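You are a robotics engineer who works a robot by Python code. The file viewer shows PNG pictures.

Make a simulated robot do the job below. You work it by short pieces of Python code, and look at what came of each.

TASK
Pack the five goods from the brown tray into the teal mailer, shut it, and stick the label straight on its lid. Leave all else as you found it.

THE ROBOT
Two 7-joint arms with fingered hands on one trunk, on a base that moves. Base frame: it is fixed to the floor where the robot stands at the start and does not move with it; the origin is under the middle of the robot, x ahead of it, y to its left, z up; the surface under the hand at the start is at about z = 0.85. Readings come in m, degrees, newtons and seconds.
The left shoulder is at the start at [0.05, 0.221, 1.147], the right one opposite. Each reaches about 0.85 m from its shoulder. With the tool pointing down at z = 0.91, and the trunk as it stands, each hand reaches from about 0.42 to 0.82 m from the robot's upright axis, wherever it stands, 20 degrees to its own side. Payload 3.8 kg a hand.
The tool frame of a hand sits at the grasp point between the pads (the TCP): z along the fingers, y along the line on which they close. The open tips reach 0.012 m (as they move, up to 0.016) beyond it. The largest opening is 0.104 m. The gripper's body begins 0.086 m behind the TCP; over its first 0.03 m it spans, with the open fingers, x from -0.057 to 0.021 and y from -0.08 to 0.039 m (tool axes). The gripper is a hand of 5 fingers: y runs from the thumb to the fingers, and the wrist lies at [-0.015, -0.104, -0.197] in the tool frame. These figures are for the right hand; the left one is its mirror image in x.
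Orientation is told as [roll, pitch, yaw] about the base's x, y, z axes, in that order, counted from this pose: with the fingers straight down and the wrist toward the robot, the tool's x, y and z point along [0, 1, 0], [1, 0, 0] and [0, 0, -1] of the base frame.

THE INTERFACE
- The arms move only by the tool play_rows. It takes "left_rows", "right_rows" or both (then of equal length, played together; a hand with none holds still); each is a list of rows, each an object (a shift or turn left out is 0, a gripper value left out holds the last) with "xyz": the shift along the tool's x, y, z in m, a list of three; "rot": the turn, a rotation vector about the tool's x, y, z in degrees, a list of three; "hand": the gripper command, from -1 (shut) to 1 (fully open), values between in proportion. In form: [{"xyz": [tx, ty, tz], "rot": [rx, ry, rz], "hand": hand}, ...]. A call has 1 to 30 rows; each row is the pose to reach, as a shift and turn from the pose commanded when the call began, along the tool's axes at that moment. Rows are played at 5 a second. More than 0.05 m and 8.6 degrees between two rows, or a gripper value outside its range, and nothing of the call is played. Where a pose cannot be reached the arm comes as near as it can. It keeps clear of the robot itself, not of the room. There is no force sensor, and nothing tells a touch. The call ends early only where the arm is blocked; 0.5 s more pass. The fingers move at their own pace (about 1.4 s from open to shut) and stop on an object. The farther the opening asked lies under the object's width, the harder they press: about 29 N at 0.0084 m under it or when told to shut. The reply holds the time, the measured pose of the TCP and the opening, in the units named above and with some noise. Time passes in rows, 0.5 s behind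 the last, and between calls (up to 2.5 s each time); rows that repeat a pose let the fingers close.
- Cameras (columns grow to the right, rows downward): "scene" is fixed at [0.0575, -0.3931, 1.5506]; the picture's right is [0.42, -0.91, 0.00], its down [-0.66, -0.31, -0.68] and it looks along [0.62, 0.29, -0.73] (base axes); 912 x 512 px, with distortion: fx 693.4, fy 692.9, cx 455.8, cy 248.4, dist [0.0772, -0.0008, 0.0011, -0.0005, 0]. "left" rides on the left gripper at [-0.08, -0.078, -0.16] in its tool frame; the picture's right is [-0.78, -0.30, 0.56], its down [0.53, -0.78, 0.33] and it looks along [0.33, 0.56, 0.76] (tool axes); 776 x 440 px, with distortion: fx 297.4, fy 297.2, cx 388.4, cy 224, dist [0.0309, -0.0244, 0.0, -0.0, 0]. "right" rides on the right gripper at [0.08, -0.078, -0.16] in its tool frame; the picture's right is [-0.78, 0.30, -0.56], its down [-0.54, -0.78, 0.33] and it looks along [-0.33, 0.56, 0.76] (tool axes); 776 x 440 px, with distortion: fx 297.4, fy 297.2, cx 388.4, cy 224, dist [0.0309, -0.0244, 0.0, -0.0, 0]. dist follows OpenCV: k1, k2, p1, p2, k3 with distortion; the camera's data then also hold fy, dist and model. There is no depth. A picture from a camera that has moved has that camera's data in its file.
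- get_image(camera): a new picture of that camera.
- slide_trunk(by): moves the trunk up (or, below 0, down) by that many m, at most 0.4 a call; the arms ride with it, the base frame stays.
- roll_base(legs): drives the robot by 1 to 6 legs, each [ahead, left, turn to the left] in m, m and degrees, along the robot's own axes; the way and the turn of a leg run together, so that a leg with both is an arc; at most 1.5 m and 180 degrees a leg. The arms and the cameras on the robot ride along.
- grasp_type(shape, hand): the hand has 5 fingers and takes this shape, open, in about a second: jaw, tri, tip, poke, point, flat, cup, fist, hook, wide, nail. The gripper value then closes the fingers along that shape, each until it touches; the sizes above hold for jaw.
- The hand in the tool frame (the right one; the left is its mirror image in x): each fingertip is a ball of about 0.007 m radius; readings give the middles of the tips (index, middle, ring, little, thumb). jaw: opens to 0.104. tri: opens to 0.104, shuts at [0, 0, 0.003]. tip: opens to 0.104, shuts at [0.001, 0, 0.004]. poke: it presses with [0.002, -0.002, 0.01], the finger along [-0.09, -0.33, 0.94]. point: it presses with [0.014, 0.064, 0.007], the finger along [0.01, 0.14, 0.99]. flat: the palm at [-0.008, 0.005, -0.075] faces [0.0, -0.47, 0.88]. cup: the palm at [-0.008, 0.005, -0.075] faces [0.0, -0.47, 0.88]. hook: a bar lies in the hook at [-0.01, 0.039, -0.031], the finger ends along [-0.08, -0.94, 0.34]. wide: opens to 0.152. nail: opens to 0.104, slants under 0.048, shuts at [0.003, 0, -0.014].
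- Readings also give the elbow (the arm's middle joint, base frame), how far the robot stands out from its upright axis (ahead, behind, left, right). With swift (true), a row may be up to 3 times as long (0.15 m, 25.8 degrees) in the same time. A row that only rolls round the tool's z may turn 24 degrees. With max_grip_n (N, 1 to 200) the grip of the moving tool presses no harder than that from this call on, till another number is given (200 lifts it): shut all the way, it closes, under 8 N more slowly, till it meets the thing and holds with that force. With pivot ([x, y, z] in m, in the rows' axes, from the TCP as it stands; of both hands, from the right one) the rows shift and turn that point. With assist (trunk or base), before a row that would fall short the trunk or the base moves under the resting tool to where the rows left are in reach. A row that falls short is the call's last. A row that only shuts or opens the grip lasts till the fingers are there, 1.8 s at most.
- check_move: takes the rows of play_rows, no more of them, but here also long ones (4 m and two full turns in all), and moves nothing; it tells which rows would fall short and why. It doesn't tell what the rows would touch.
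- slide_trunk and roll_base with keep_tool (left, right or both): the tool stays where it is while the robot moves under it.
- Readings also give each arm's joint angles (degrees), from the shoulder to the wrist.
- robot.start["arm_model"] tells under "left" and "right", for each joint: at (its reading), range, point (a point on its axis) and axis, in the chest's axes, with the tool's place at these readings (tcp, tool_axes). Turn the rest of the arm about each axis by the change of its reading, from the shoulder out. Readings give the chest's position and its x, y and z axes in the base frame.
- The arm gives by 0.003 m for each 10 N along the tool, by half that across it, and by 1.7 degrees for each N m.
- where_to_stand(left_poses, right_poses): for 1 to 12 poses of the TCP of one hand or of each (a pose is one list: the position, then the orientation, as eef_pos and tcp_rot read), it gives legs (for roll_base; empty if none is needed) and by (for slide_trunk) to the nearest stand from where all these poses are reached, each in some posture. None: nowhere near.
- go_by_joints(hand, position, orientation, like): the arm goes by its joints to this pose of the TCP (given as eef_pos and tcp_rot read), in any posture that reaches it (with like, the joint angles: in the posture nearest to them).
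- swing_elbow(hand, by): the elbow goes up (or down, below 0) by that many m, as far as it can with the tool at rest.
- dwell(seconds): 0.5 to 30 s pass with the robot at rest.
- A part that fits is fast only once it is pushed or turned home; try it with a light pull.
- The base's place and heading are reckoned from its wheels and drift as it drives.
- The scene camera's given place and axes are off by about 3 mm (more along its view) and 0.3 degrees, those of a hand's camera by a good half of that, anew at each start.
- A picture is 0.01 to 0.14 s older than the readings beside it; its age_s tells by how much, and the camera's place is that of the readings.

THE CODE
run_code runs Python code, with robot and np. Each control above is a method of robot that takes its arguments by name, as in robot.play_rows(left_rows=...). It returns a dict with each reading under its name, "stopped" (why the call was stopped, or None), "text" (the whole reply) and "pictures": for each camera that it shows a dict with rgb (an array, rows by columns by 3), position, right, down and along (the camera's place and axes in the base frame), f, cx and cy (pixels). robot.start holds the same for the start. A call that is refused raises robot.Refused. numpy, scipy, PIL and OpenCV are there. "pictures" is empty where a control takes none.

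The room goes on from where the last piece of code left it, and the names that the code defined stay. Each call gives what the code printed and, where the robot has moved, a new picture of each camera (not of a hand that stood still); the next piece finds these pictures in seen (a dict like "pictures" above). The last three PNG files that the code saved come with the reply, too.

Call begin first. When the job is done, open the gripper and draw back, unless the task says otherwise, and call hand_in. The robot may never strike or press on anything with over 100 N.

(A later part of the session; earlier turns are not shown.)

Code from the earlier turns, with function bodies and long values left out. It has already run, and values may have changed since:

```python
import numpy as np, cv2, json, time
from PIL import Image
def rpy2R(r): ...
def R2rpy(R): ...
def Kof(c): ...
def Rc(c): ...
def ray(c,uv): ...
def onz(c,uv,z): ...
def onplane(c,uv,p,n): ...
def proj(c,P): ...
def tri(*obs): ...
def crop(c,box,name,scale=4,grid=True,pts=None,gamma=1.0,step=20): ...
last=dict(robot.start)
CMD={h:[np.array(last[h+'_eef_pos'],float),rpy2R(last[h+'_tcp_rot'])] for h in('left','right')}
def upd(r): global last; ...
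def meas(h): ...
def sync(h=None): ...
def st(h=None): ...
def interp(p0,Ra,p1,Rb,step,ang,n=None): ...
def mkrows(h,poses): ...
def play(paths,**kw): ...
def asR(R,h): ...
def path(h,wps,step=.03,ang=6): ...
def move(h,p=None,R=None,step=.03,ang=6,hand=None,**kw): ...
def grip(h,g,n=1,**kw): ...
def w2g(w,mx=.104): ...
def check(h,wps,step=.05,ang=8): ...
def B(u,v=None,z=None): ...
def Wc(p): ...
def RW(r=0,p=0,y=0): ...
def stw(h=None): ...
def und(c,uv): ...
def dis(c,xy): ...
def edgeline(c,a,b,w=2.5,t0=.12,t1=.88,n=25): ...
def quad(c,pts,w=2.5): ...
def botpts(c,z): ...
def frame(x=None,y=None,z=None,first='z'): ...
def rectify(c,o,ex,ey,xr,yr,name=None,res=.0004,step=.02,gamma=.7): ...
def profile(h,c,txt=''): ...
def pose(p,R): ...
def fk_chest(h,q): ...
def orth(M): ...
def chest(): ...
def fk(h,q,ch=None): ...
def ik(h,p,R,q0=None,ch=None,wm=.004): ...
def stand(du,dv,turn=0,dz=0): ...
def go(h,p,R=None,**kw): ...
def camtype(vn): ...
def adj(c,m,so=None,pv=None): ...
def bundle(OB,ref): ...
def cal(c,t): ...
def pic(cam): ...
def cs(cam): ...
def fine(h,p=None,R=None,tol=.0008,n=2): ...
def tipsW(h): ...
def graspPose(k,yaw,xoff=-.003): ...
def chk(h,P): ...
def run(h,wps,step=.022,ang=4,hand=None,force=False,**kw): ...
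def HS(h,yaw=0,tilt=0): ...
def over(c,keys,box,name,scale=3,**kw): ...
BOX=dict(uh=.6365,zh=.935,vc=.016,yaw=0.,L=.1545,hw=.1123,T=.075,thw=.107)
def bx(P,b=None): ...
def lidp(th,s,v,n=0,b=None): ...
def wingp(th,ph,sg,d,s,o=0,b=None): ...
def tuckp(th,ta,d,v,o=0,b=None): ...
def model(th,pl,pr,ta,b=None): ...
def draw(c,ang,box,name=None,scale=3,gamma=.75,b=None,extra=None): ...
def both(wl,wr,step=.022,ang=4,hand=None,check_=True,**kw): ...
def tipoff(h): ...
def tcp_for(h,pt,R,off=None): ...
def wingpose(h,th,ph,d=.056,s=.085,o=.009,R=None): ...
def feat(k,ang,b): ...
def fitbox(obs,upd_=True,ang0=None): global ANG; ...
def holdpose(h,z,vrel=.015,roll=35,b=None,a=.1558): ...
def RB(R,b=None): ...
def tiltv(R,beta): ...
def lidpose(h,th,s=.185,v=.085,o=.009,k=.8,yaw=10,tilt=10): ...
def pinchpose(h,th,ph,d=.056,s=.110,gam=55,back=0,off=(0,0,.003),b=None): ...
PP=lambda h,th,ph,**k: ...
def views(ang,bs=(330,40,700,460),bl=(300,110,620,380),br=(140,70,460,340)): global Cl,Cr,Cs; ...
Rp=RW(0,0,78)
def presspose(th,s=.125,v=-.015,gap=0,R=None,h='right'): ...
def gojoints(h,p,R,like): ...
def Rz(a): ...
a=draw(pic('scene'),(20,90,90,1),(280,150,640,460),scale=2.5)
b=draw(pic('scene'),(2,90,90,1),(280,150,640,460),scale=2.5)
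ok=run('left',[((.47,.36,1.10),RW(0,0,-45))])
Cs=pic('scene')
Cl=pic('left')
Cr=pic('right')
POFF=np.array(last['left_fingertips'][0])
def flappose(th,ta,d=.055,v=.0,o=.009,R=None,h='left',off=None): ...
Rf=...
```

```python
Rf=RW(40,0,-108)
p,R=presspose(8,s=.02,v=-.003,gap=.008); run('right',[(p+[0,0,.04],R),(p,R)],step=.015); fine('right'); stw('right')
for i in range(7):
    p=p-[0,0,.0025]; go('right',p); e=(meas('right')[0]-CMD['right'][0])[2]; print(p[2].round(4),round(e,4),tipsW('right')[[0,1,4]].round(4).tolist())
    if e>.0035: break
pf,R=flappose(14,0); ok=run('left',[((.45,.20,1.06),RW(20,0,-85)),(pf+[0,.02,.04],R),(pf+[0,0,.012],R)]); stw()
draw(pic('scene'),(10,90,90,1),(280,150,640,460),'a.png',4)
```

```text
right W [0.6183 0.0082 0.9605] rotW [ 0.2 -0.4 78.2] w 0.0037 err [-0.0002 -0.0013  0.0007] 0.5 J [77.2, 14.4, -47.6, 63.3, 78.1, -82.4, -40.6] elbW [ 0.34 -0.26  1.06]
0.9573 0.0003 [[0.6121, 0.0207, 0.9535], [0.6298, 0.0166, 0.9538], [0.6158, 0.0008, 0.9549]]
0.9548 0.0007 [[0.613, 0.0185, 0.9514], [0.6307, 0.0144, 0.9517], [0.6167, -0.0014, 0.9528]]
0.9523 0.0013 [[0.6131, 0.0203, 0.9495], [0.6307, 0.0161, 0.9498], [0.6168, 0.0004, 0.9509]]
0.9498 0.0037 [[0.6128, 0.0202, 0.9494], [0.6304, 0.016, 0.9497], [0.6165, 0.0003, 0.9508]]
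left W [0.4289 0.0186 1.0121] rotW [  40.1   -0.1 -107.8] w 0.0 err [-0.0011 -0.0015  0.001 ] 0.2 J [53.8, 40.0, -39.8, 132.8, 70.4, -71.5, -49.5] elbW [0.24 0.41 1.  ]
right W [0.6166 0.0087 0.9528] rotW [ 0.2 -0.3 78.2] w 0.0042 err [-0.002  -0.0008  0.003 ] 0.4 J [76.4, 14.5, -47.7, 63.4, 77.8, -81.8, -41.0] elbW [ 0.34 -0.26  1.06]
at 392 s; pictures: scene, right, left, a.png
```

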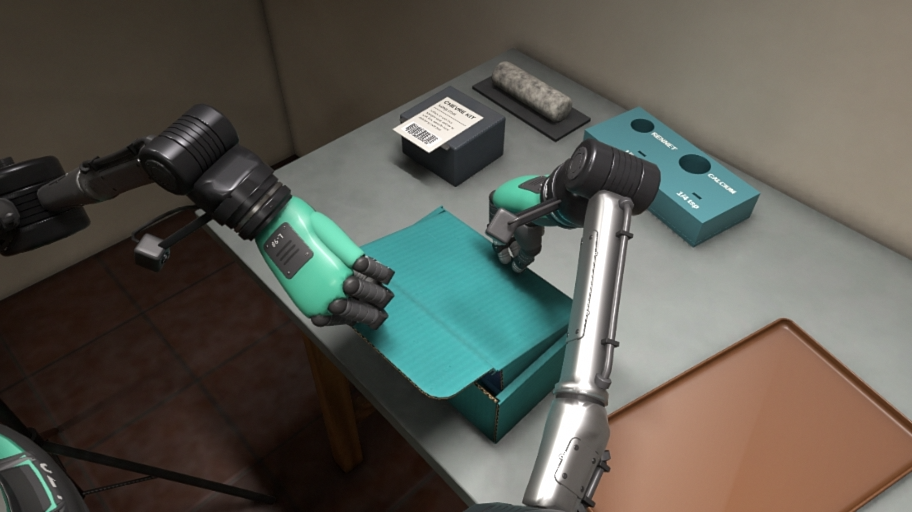

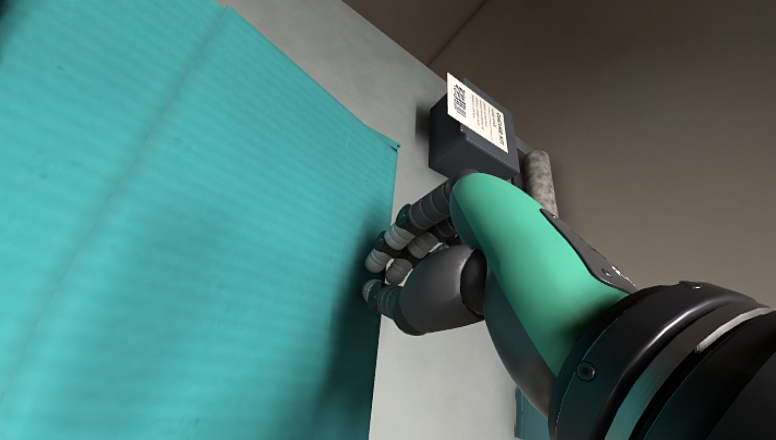

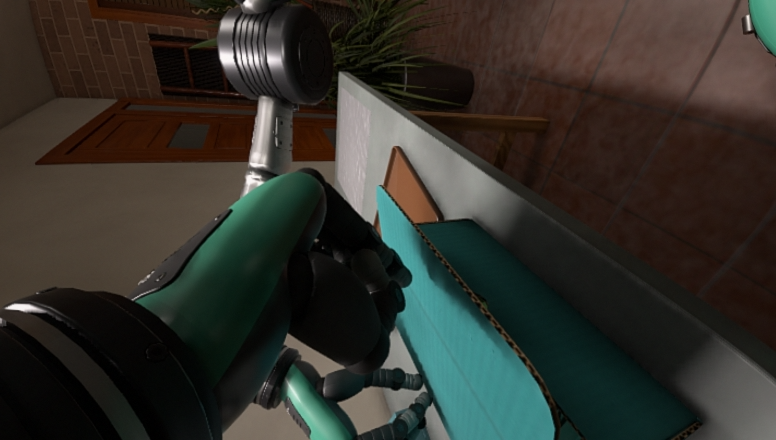

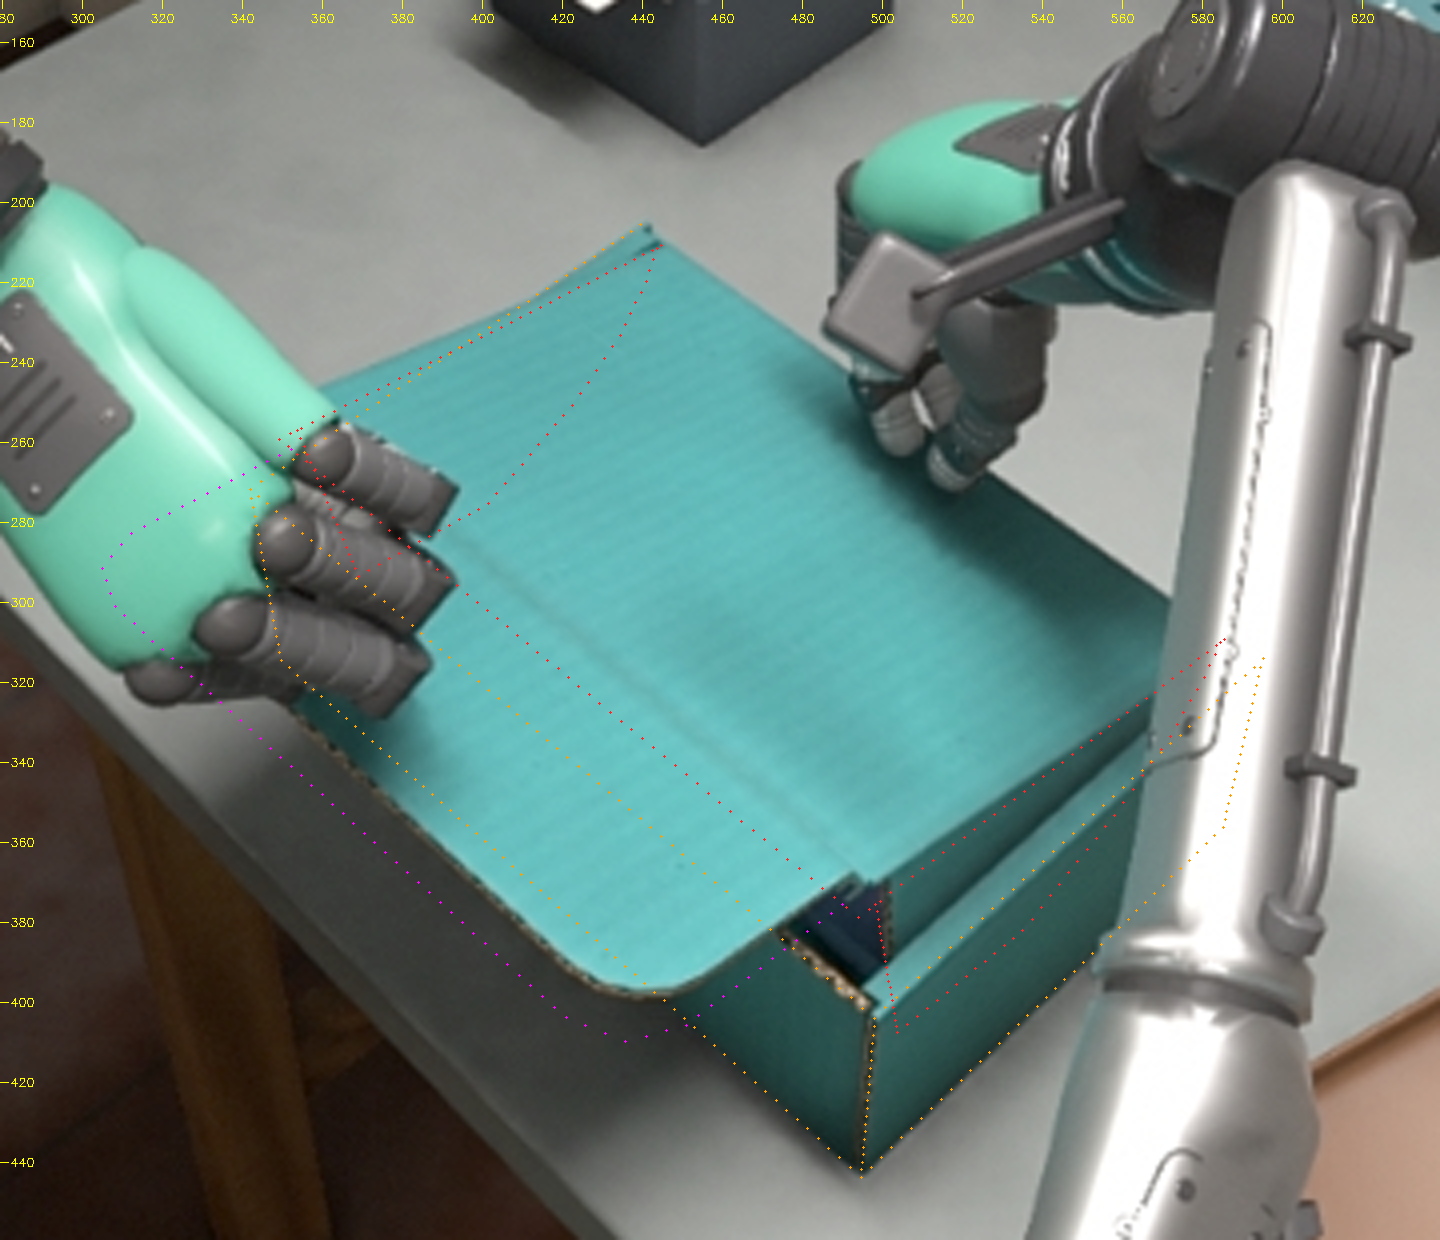

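```python
pr=Wc(CMD['right'][0]); Rr=CMD['right'][1]
seq=[(14,1),(10,3),(6,5),(2,6),(1,10)]
both([flappose(t,a) for t,a in seq],[(pr-[0,0,.006*min(1,(14-t)/13)],Rr) for t,a in seq],step=.007); stw(); print(tipsW('right')[[0,1,4]],last['left_fingertips'][0])
seq=[(1,15),(1.3,22),(1.6,30),(2,38),(2.5,45)]
run('left',[flappose(t,a) for t,a in seq],step=.005); stw(); print(tipsW('right')[[0,1,4]],last['left_fingertips'][0])
def views2(ang,bl=(300,60,740,440)):
    global Cs,Cl
    Cs,Cl=pic('scene'),pic('left'); draw(Cs,ang,(280,170,640,480),'a.png',4); draw(Cl,ang,bl,'b.png',3,gamma=.55)
views2((2.5,90,90,45))
```

```text
left W [0.4209 0.0187 0.9453] rotW [  40.1   -0.1 -107.8] w 0.0 err [-0.     -0.001   0.0027] 0.2 J [43.9, 43.9, -43.7, 134.2, 63.2, -63.1, -53.5] elbW [0.21 0.42 0.97]
right W [0.6171 0.0096 0.9481] rotW [ 0.1 -0.3 78.2] w 0.0055 err [-0.0014  0.0001  0.0043] 0.4 J [75.8, 14.6, -47.8, 63.4, 77.6, -81.3, -41.3] elbW [ 0.34 -0.26  1.05]
[[0.6141 0.0204 0.9439]
 [0.6297 0.016  0.9443]
 [0.615  0.0006 0.9457]] [-0.0024, 0.0015, 0.0029]
left W [0.4272 0.0189 0.9203] rotW [  40.1   -0.4 -107.8] w 0.0 err [-0.0029 -0.0013  0.0044] 0.5 J [41.4, 44.1, -45.2, 131.8, 61.8, -59.7, -56.7] elbW [0.2  0.43 0.97]
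right W [0.6174 0.0105 0.9482] rotW [-0.1 -0.3 78.4] w 0.0058 err [-0.0011  0.0009  0.0044] 0.5 J [75.8, 14.5, -47.8, 63.4, 77.6, -81.3, -41.3] elbW [ 0.34 -0.26  1.05]
[[0.6135 0.0203 0.9444]
 [0.63   0.0169 0.9445]
 [0.6158 0.0008 0.9449]] [-0.0024, 0.0015, 0.0029]
at 397 s; pictures: scene, right, left, a.png, b.png
```

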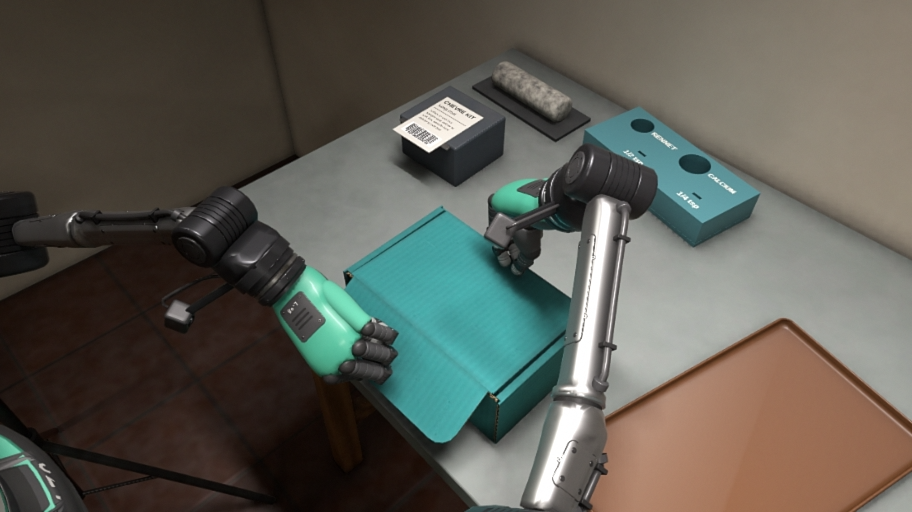

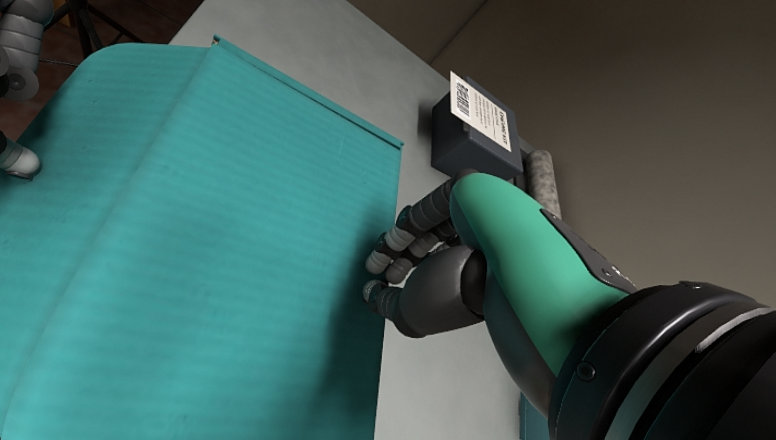

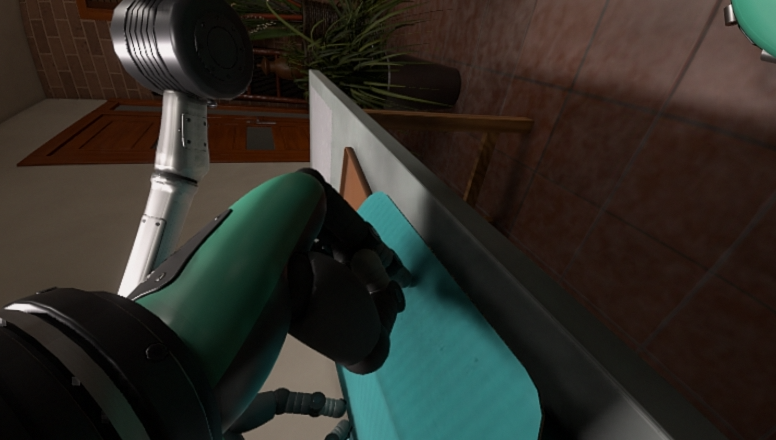

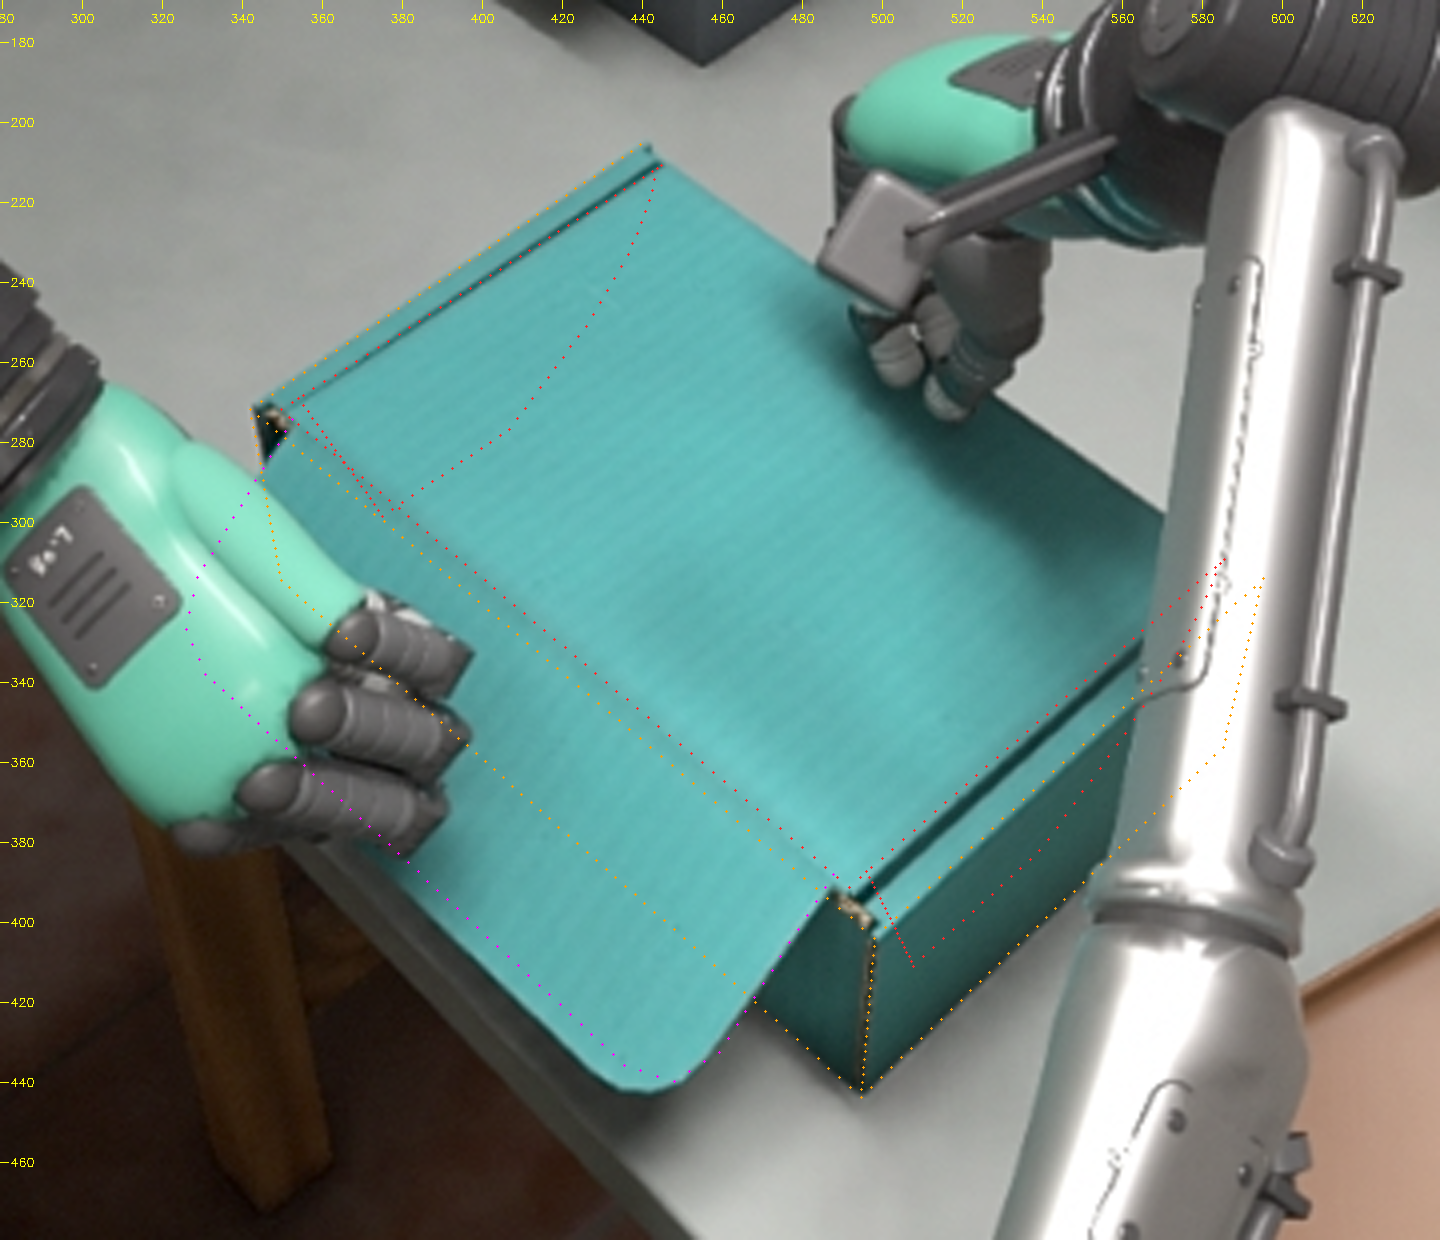

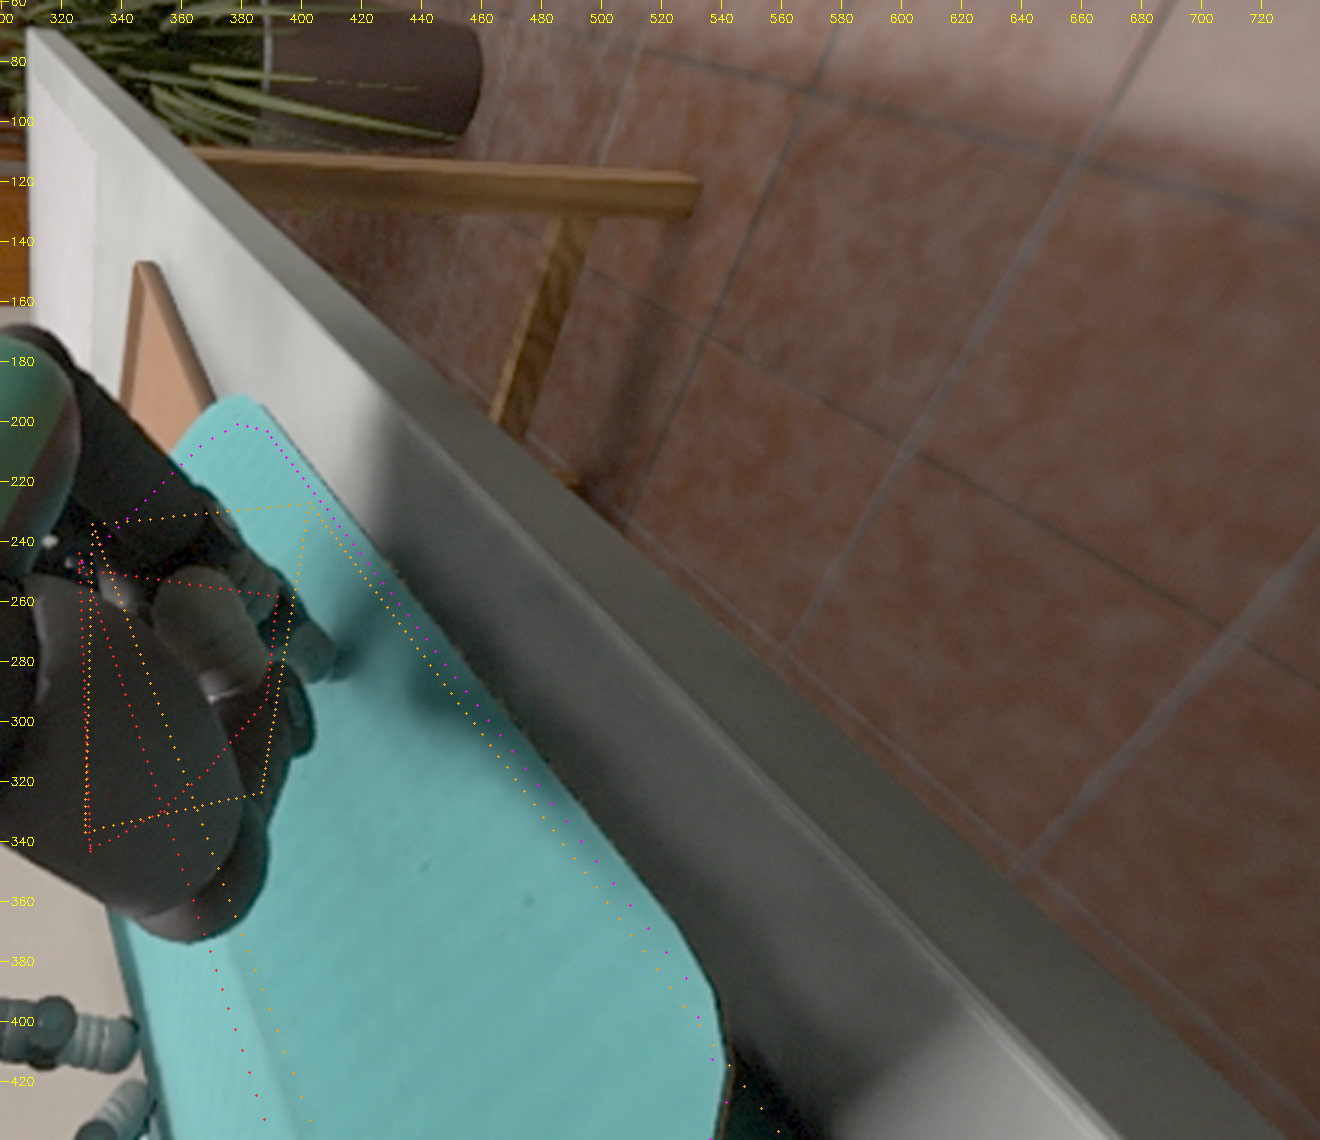

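```python
pr=Wc(CMD['right'][0])
seq=[(3.5,52),(4.5,60),(6,68),(8,75),(10,81),(12,85)]
both([flappose(t,a,o=.008) for t,a in seq],[(pr+[0,0,.016*np.sin(np.radians(t-2))],Rr) for t,a in seq],step=.004); stw(); print(tipsW('right')[[0,1,4]],last['left_fingertips'][0])
views2((12,90,90,85))
```

```text
left W [0.4546 0.0187 0.9236] rotW [  39.9   -0.3 -108.1] w 0.0 err [-0.0016 -0.0026  0.0021] 0.3 J [43.3, 41.2, -44.2, 126.2, 64.6, -61.1, -60.5] elbW [0.21 0.41 0.97]
right W [0.6186 0.0079 0.9485] rotW [ 0.  -0.2 78.4] w 0.0066 err [ 0.     -0.0016  0.0019] 0.4 J [75.8, 14.5, -47.8, 63.1, 77.6, -81.3, -41.5] elbW [ 0.34 -0.26  1.06]
[[ 0.6147  0.0177  0.9447]
 [ 0.6311  0.0143  0.9447]
 [ 0.6154 -0.0018  0.9453]] [-0.0018, -0.0001, 0.0037]
at 400 s; pictures: scene, left, a.png, b.png
```

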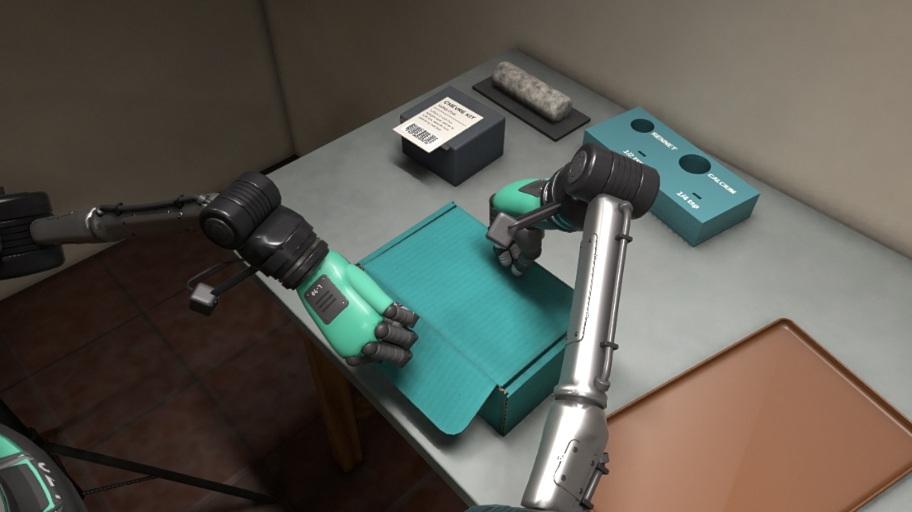

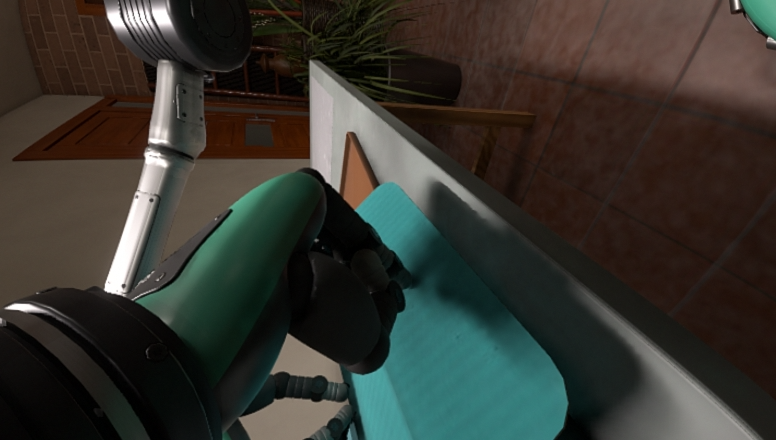

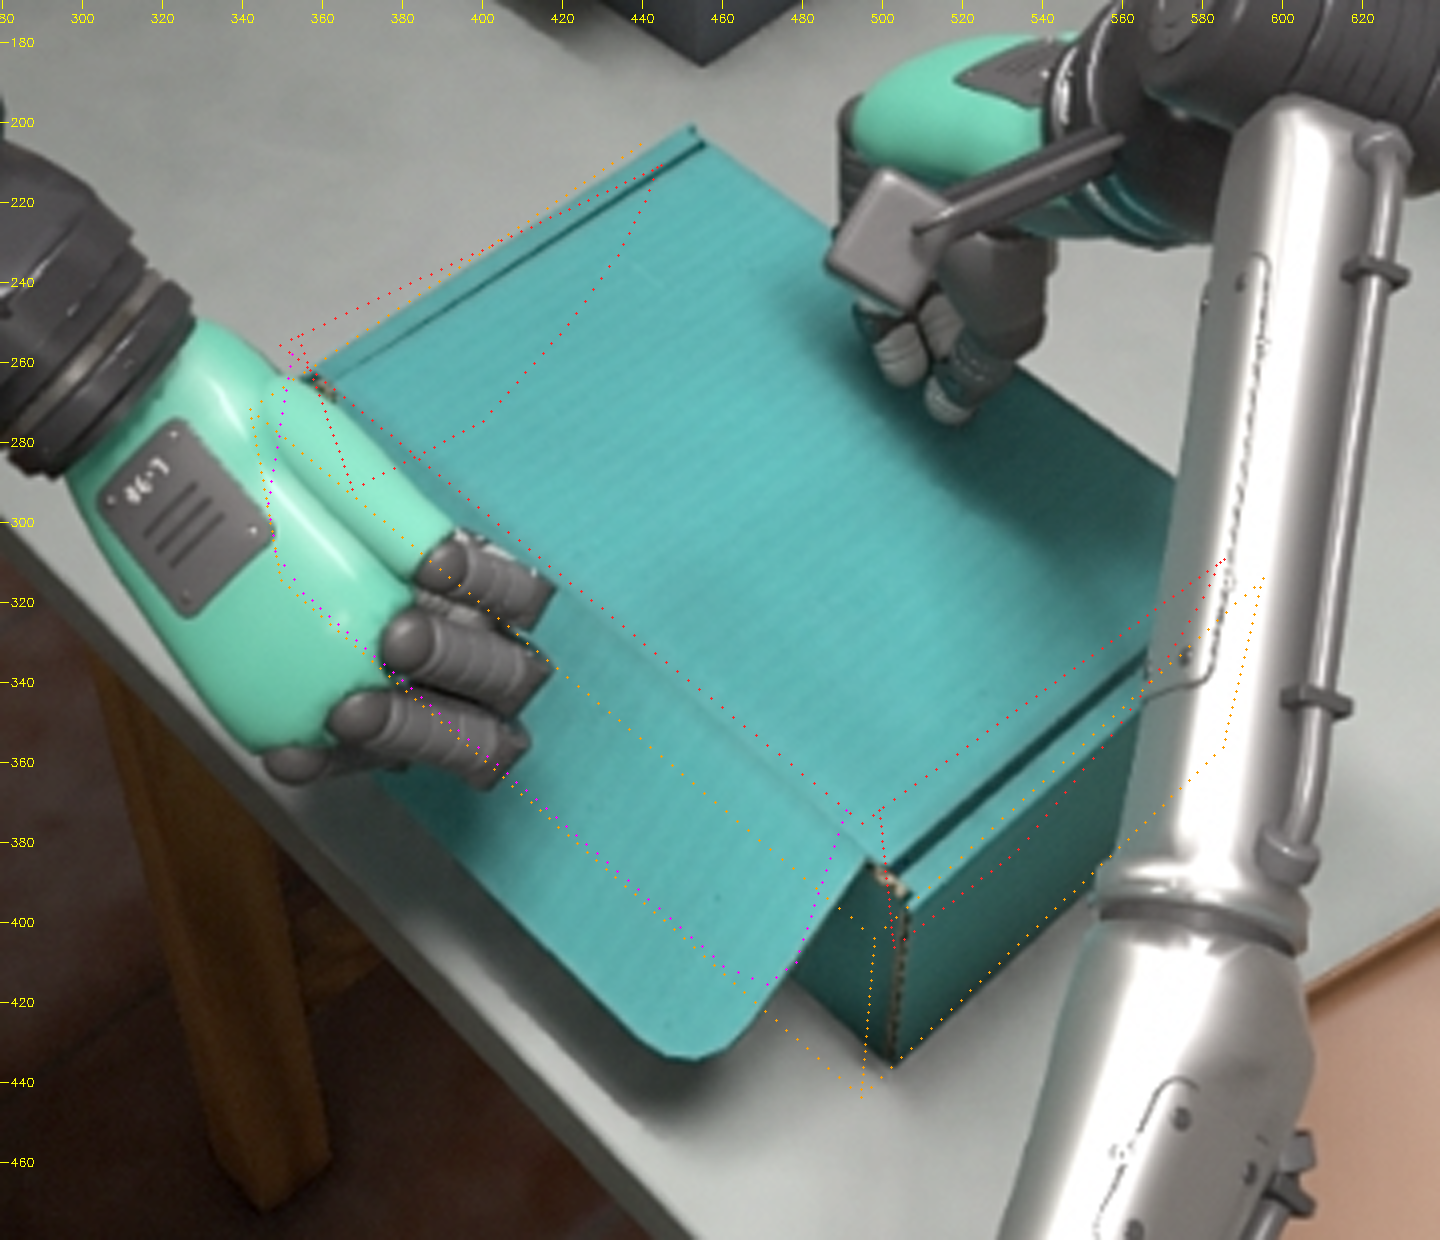

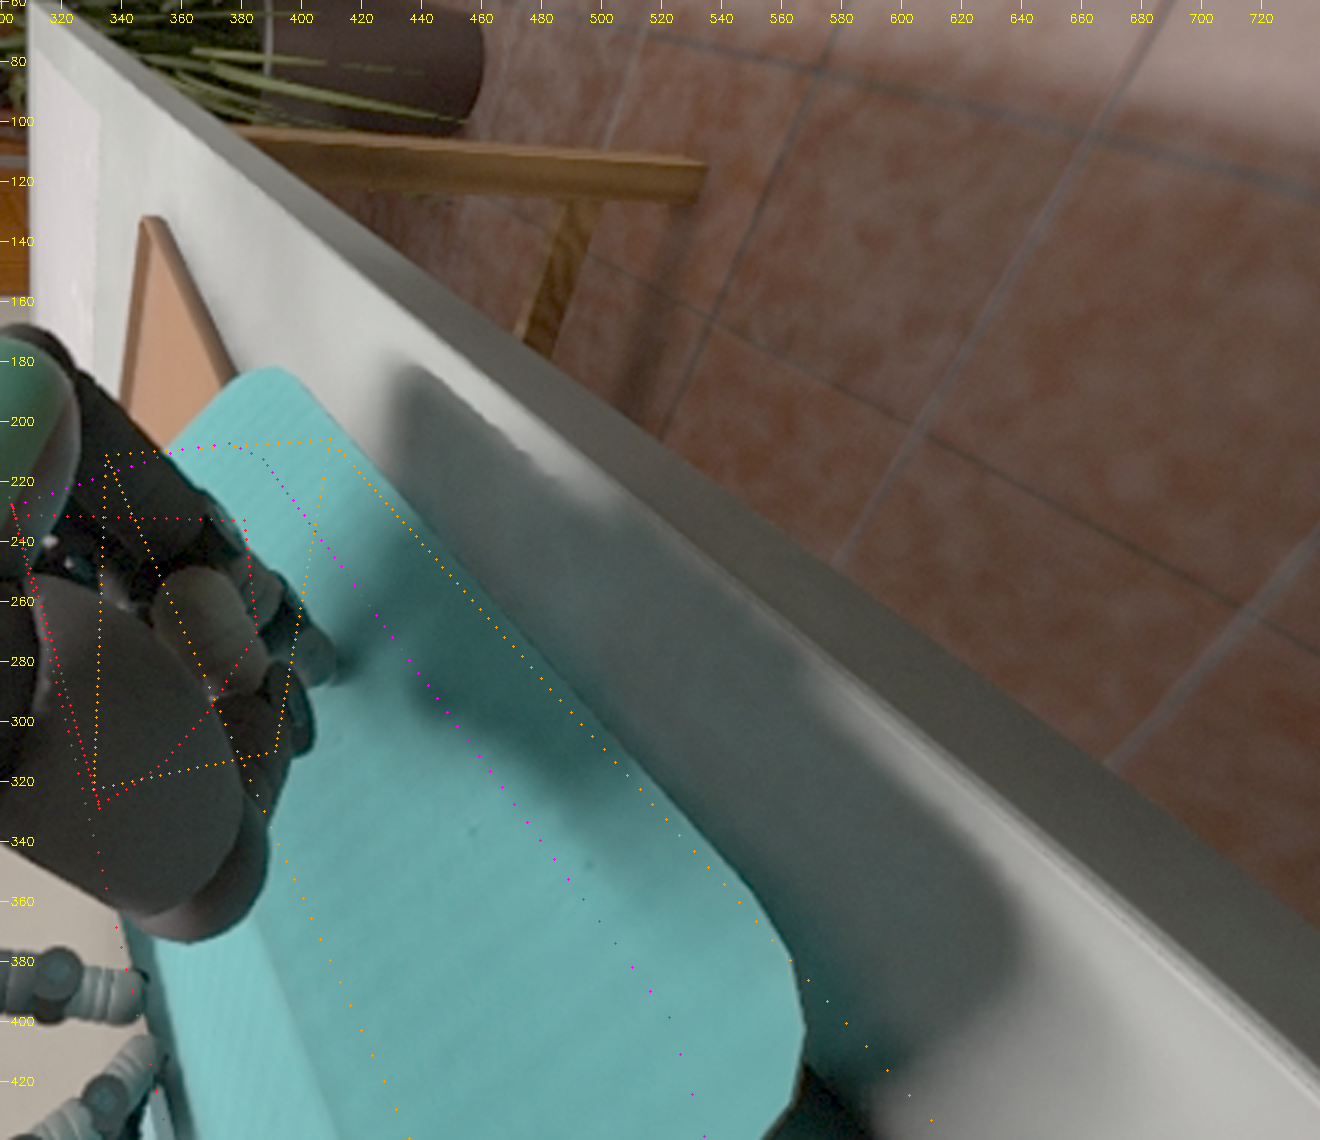

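```python
p=Wc(CMD['left'][0]); go('left',p+[-.015,0,.02],step=.005); run('left',[(p+[-.02,.02,.085],Rf)],step=.012)
p=Wc(CMD['right'][0]); go('right',p+[0,0,.05],step=.01); stw()
Cs,Cl,Cr=pic('scene'),pic('left'),pic('right'); BOX.update(uh=.644)
draw(Cs,(14,90,90,24),(280,170,640,480),'a.png',4); draw(Cr,(14,90,90,24),(0,0,480,440),'b.png',3); draw(Cl,(14,90,90,24),(330,120,700,440),'c.png',4,gamma=.55)
```

```text
left W [0.4342 0.0412 1.0074] rotW [  39.9   -0.1 -107.8] w 0.0 err [-0.0021 -0.      0.0009] 0.2 J [50.7, 44.0, -36.6, 132.7, 73.9, -69.9, -53.8] elbW [0.22 0.43 1.  ]
right W [0.6181 0.008  0.9978] rotW [ 0.2 -0.1 78.2] w 0.0051 err [-0.0005 -0.0015  0.0012] 0.3 J [81.2, 14.4, -48.0, 62.5, 80.2, -84.6, -39.0] elbW [ 0.35 -0.25  1.08]
at 405 s; pictures: scene, right, left, a.png, b.png, c.png
```

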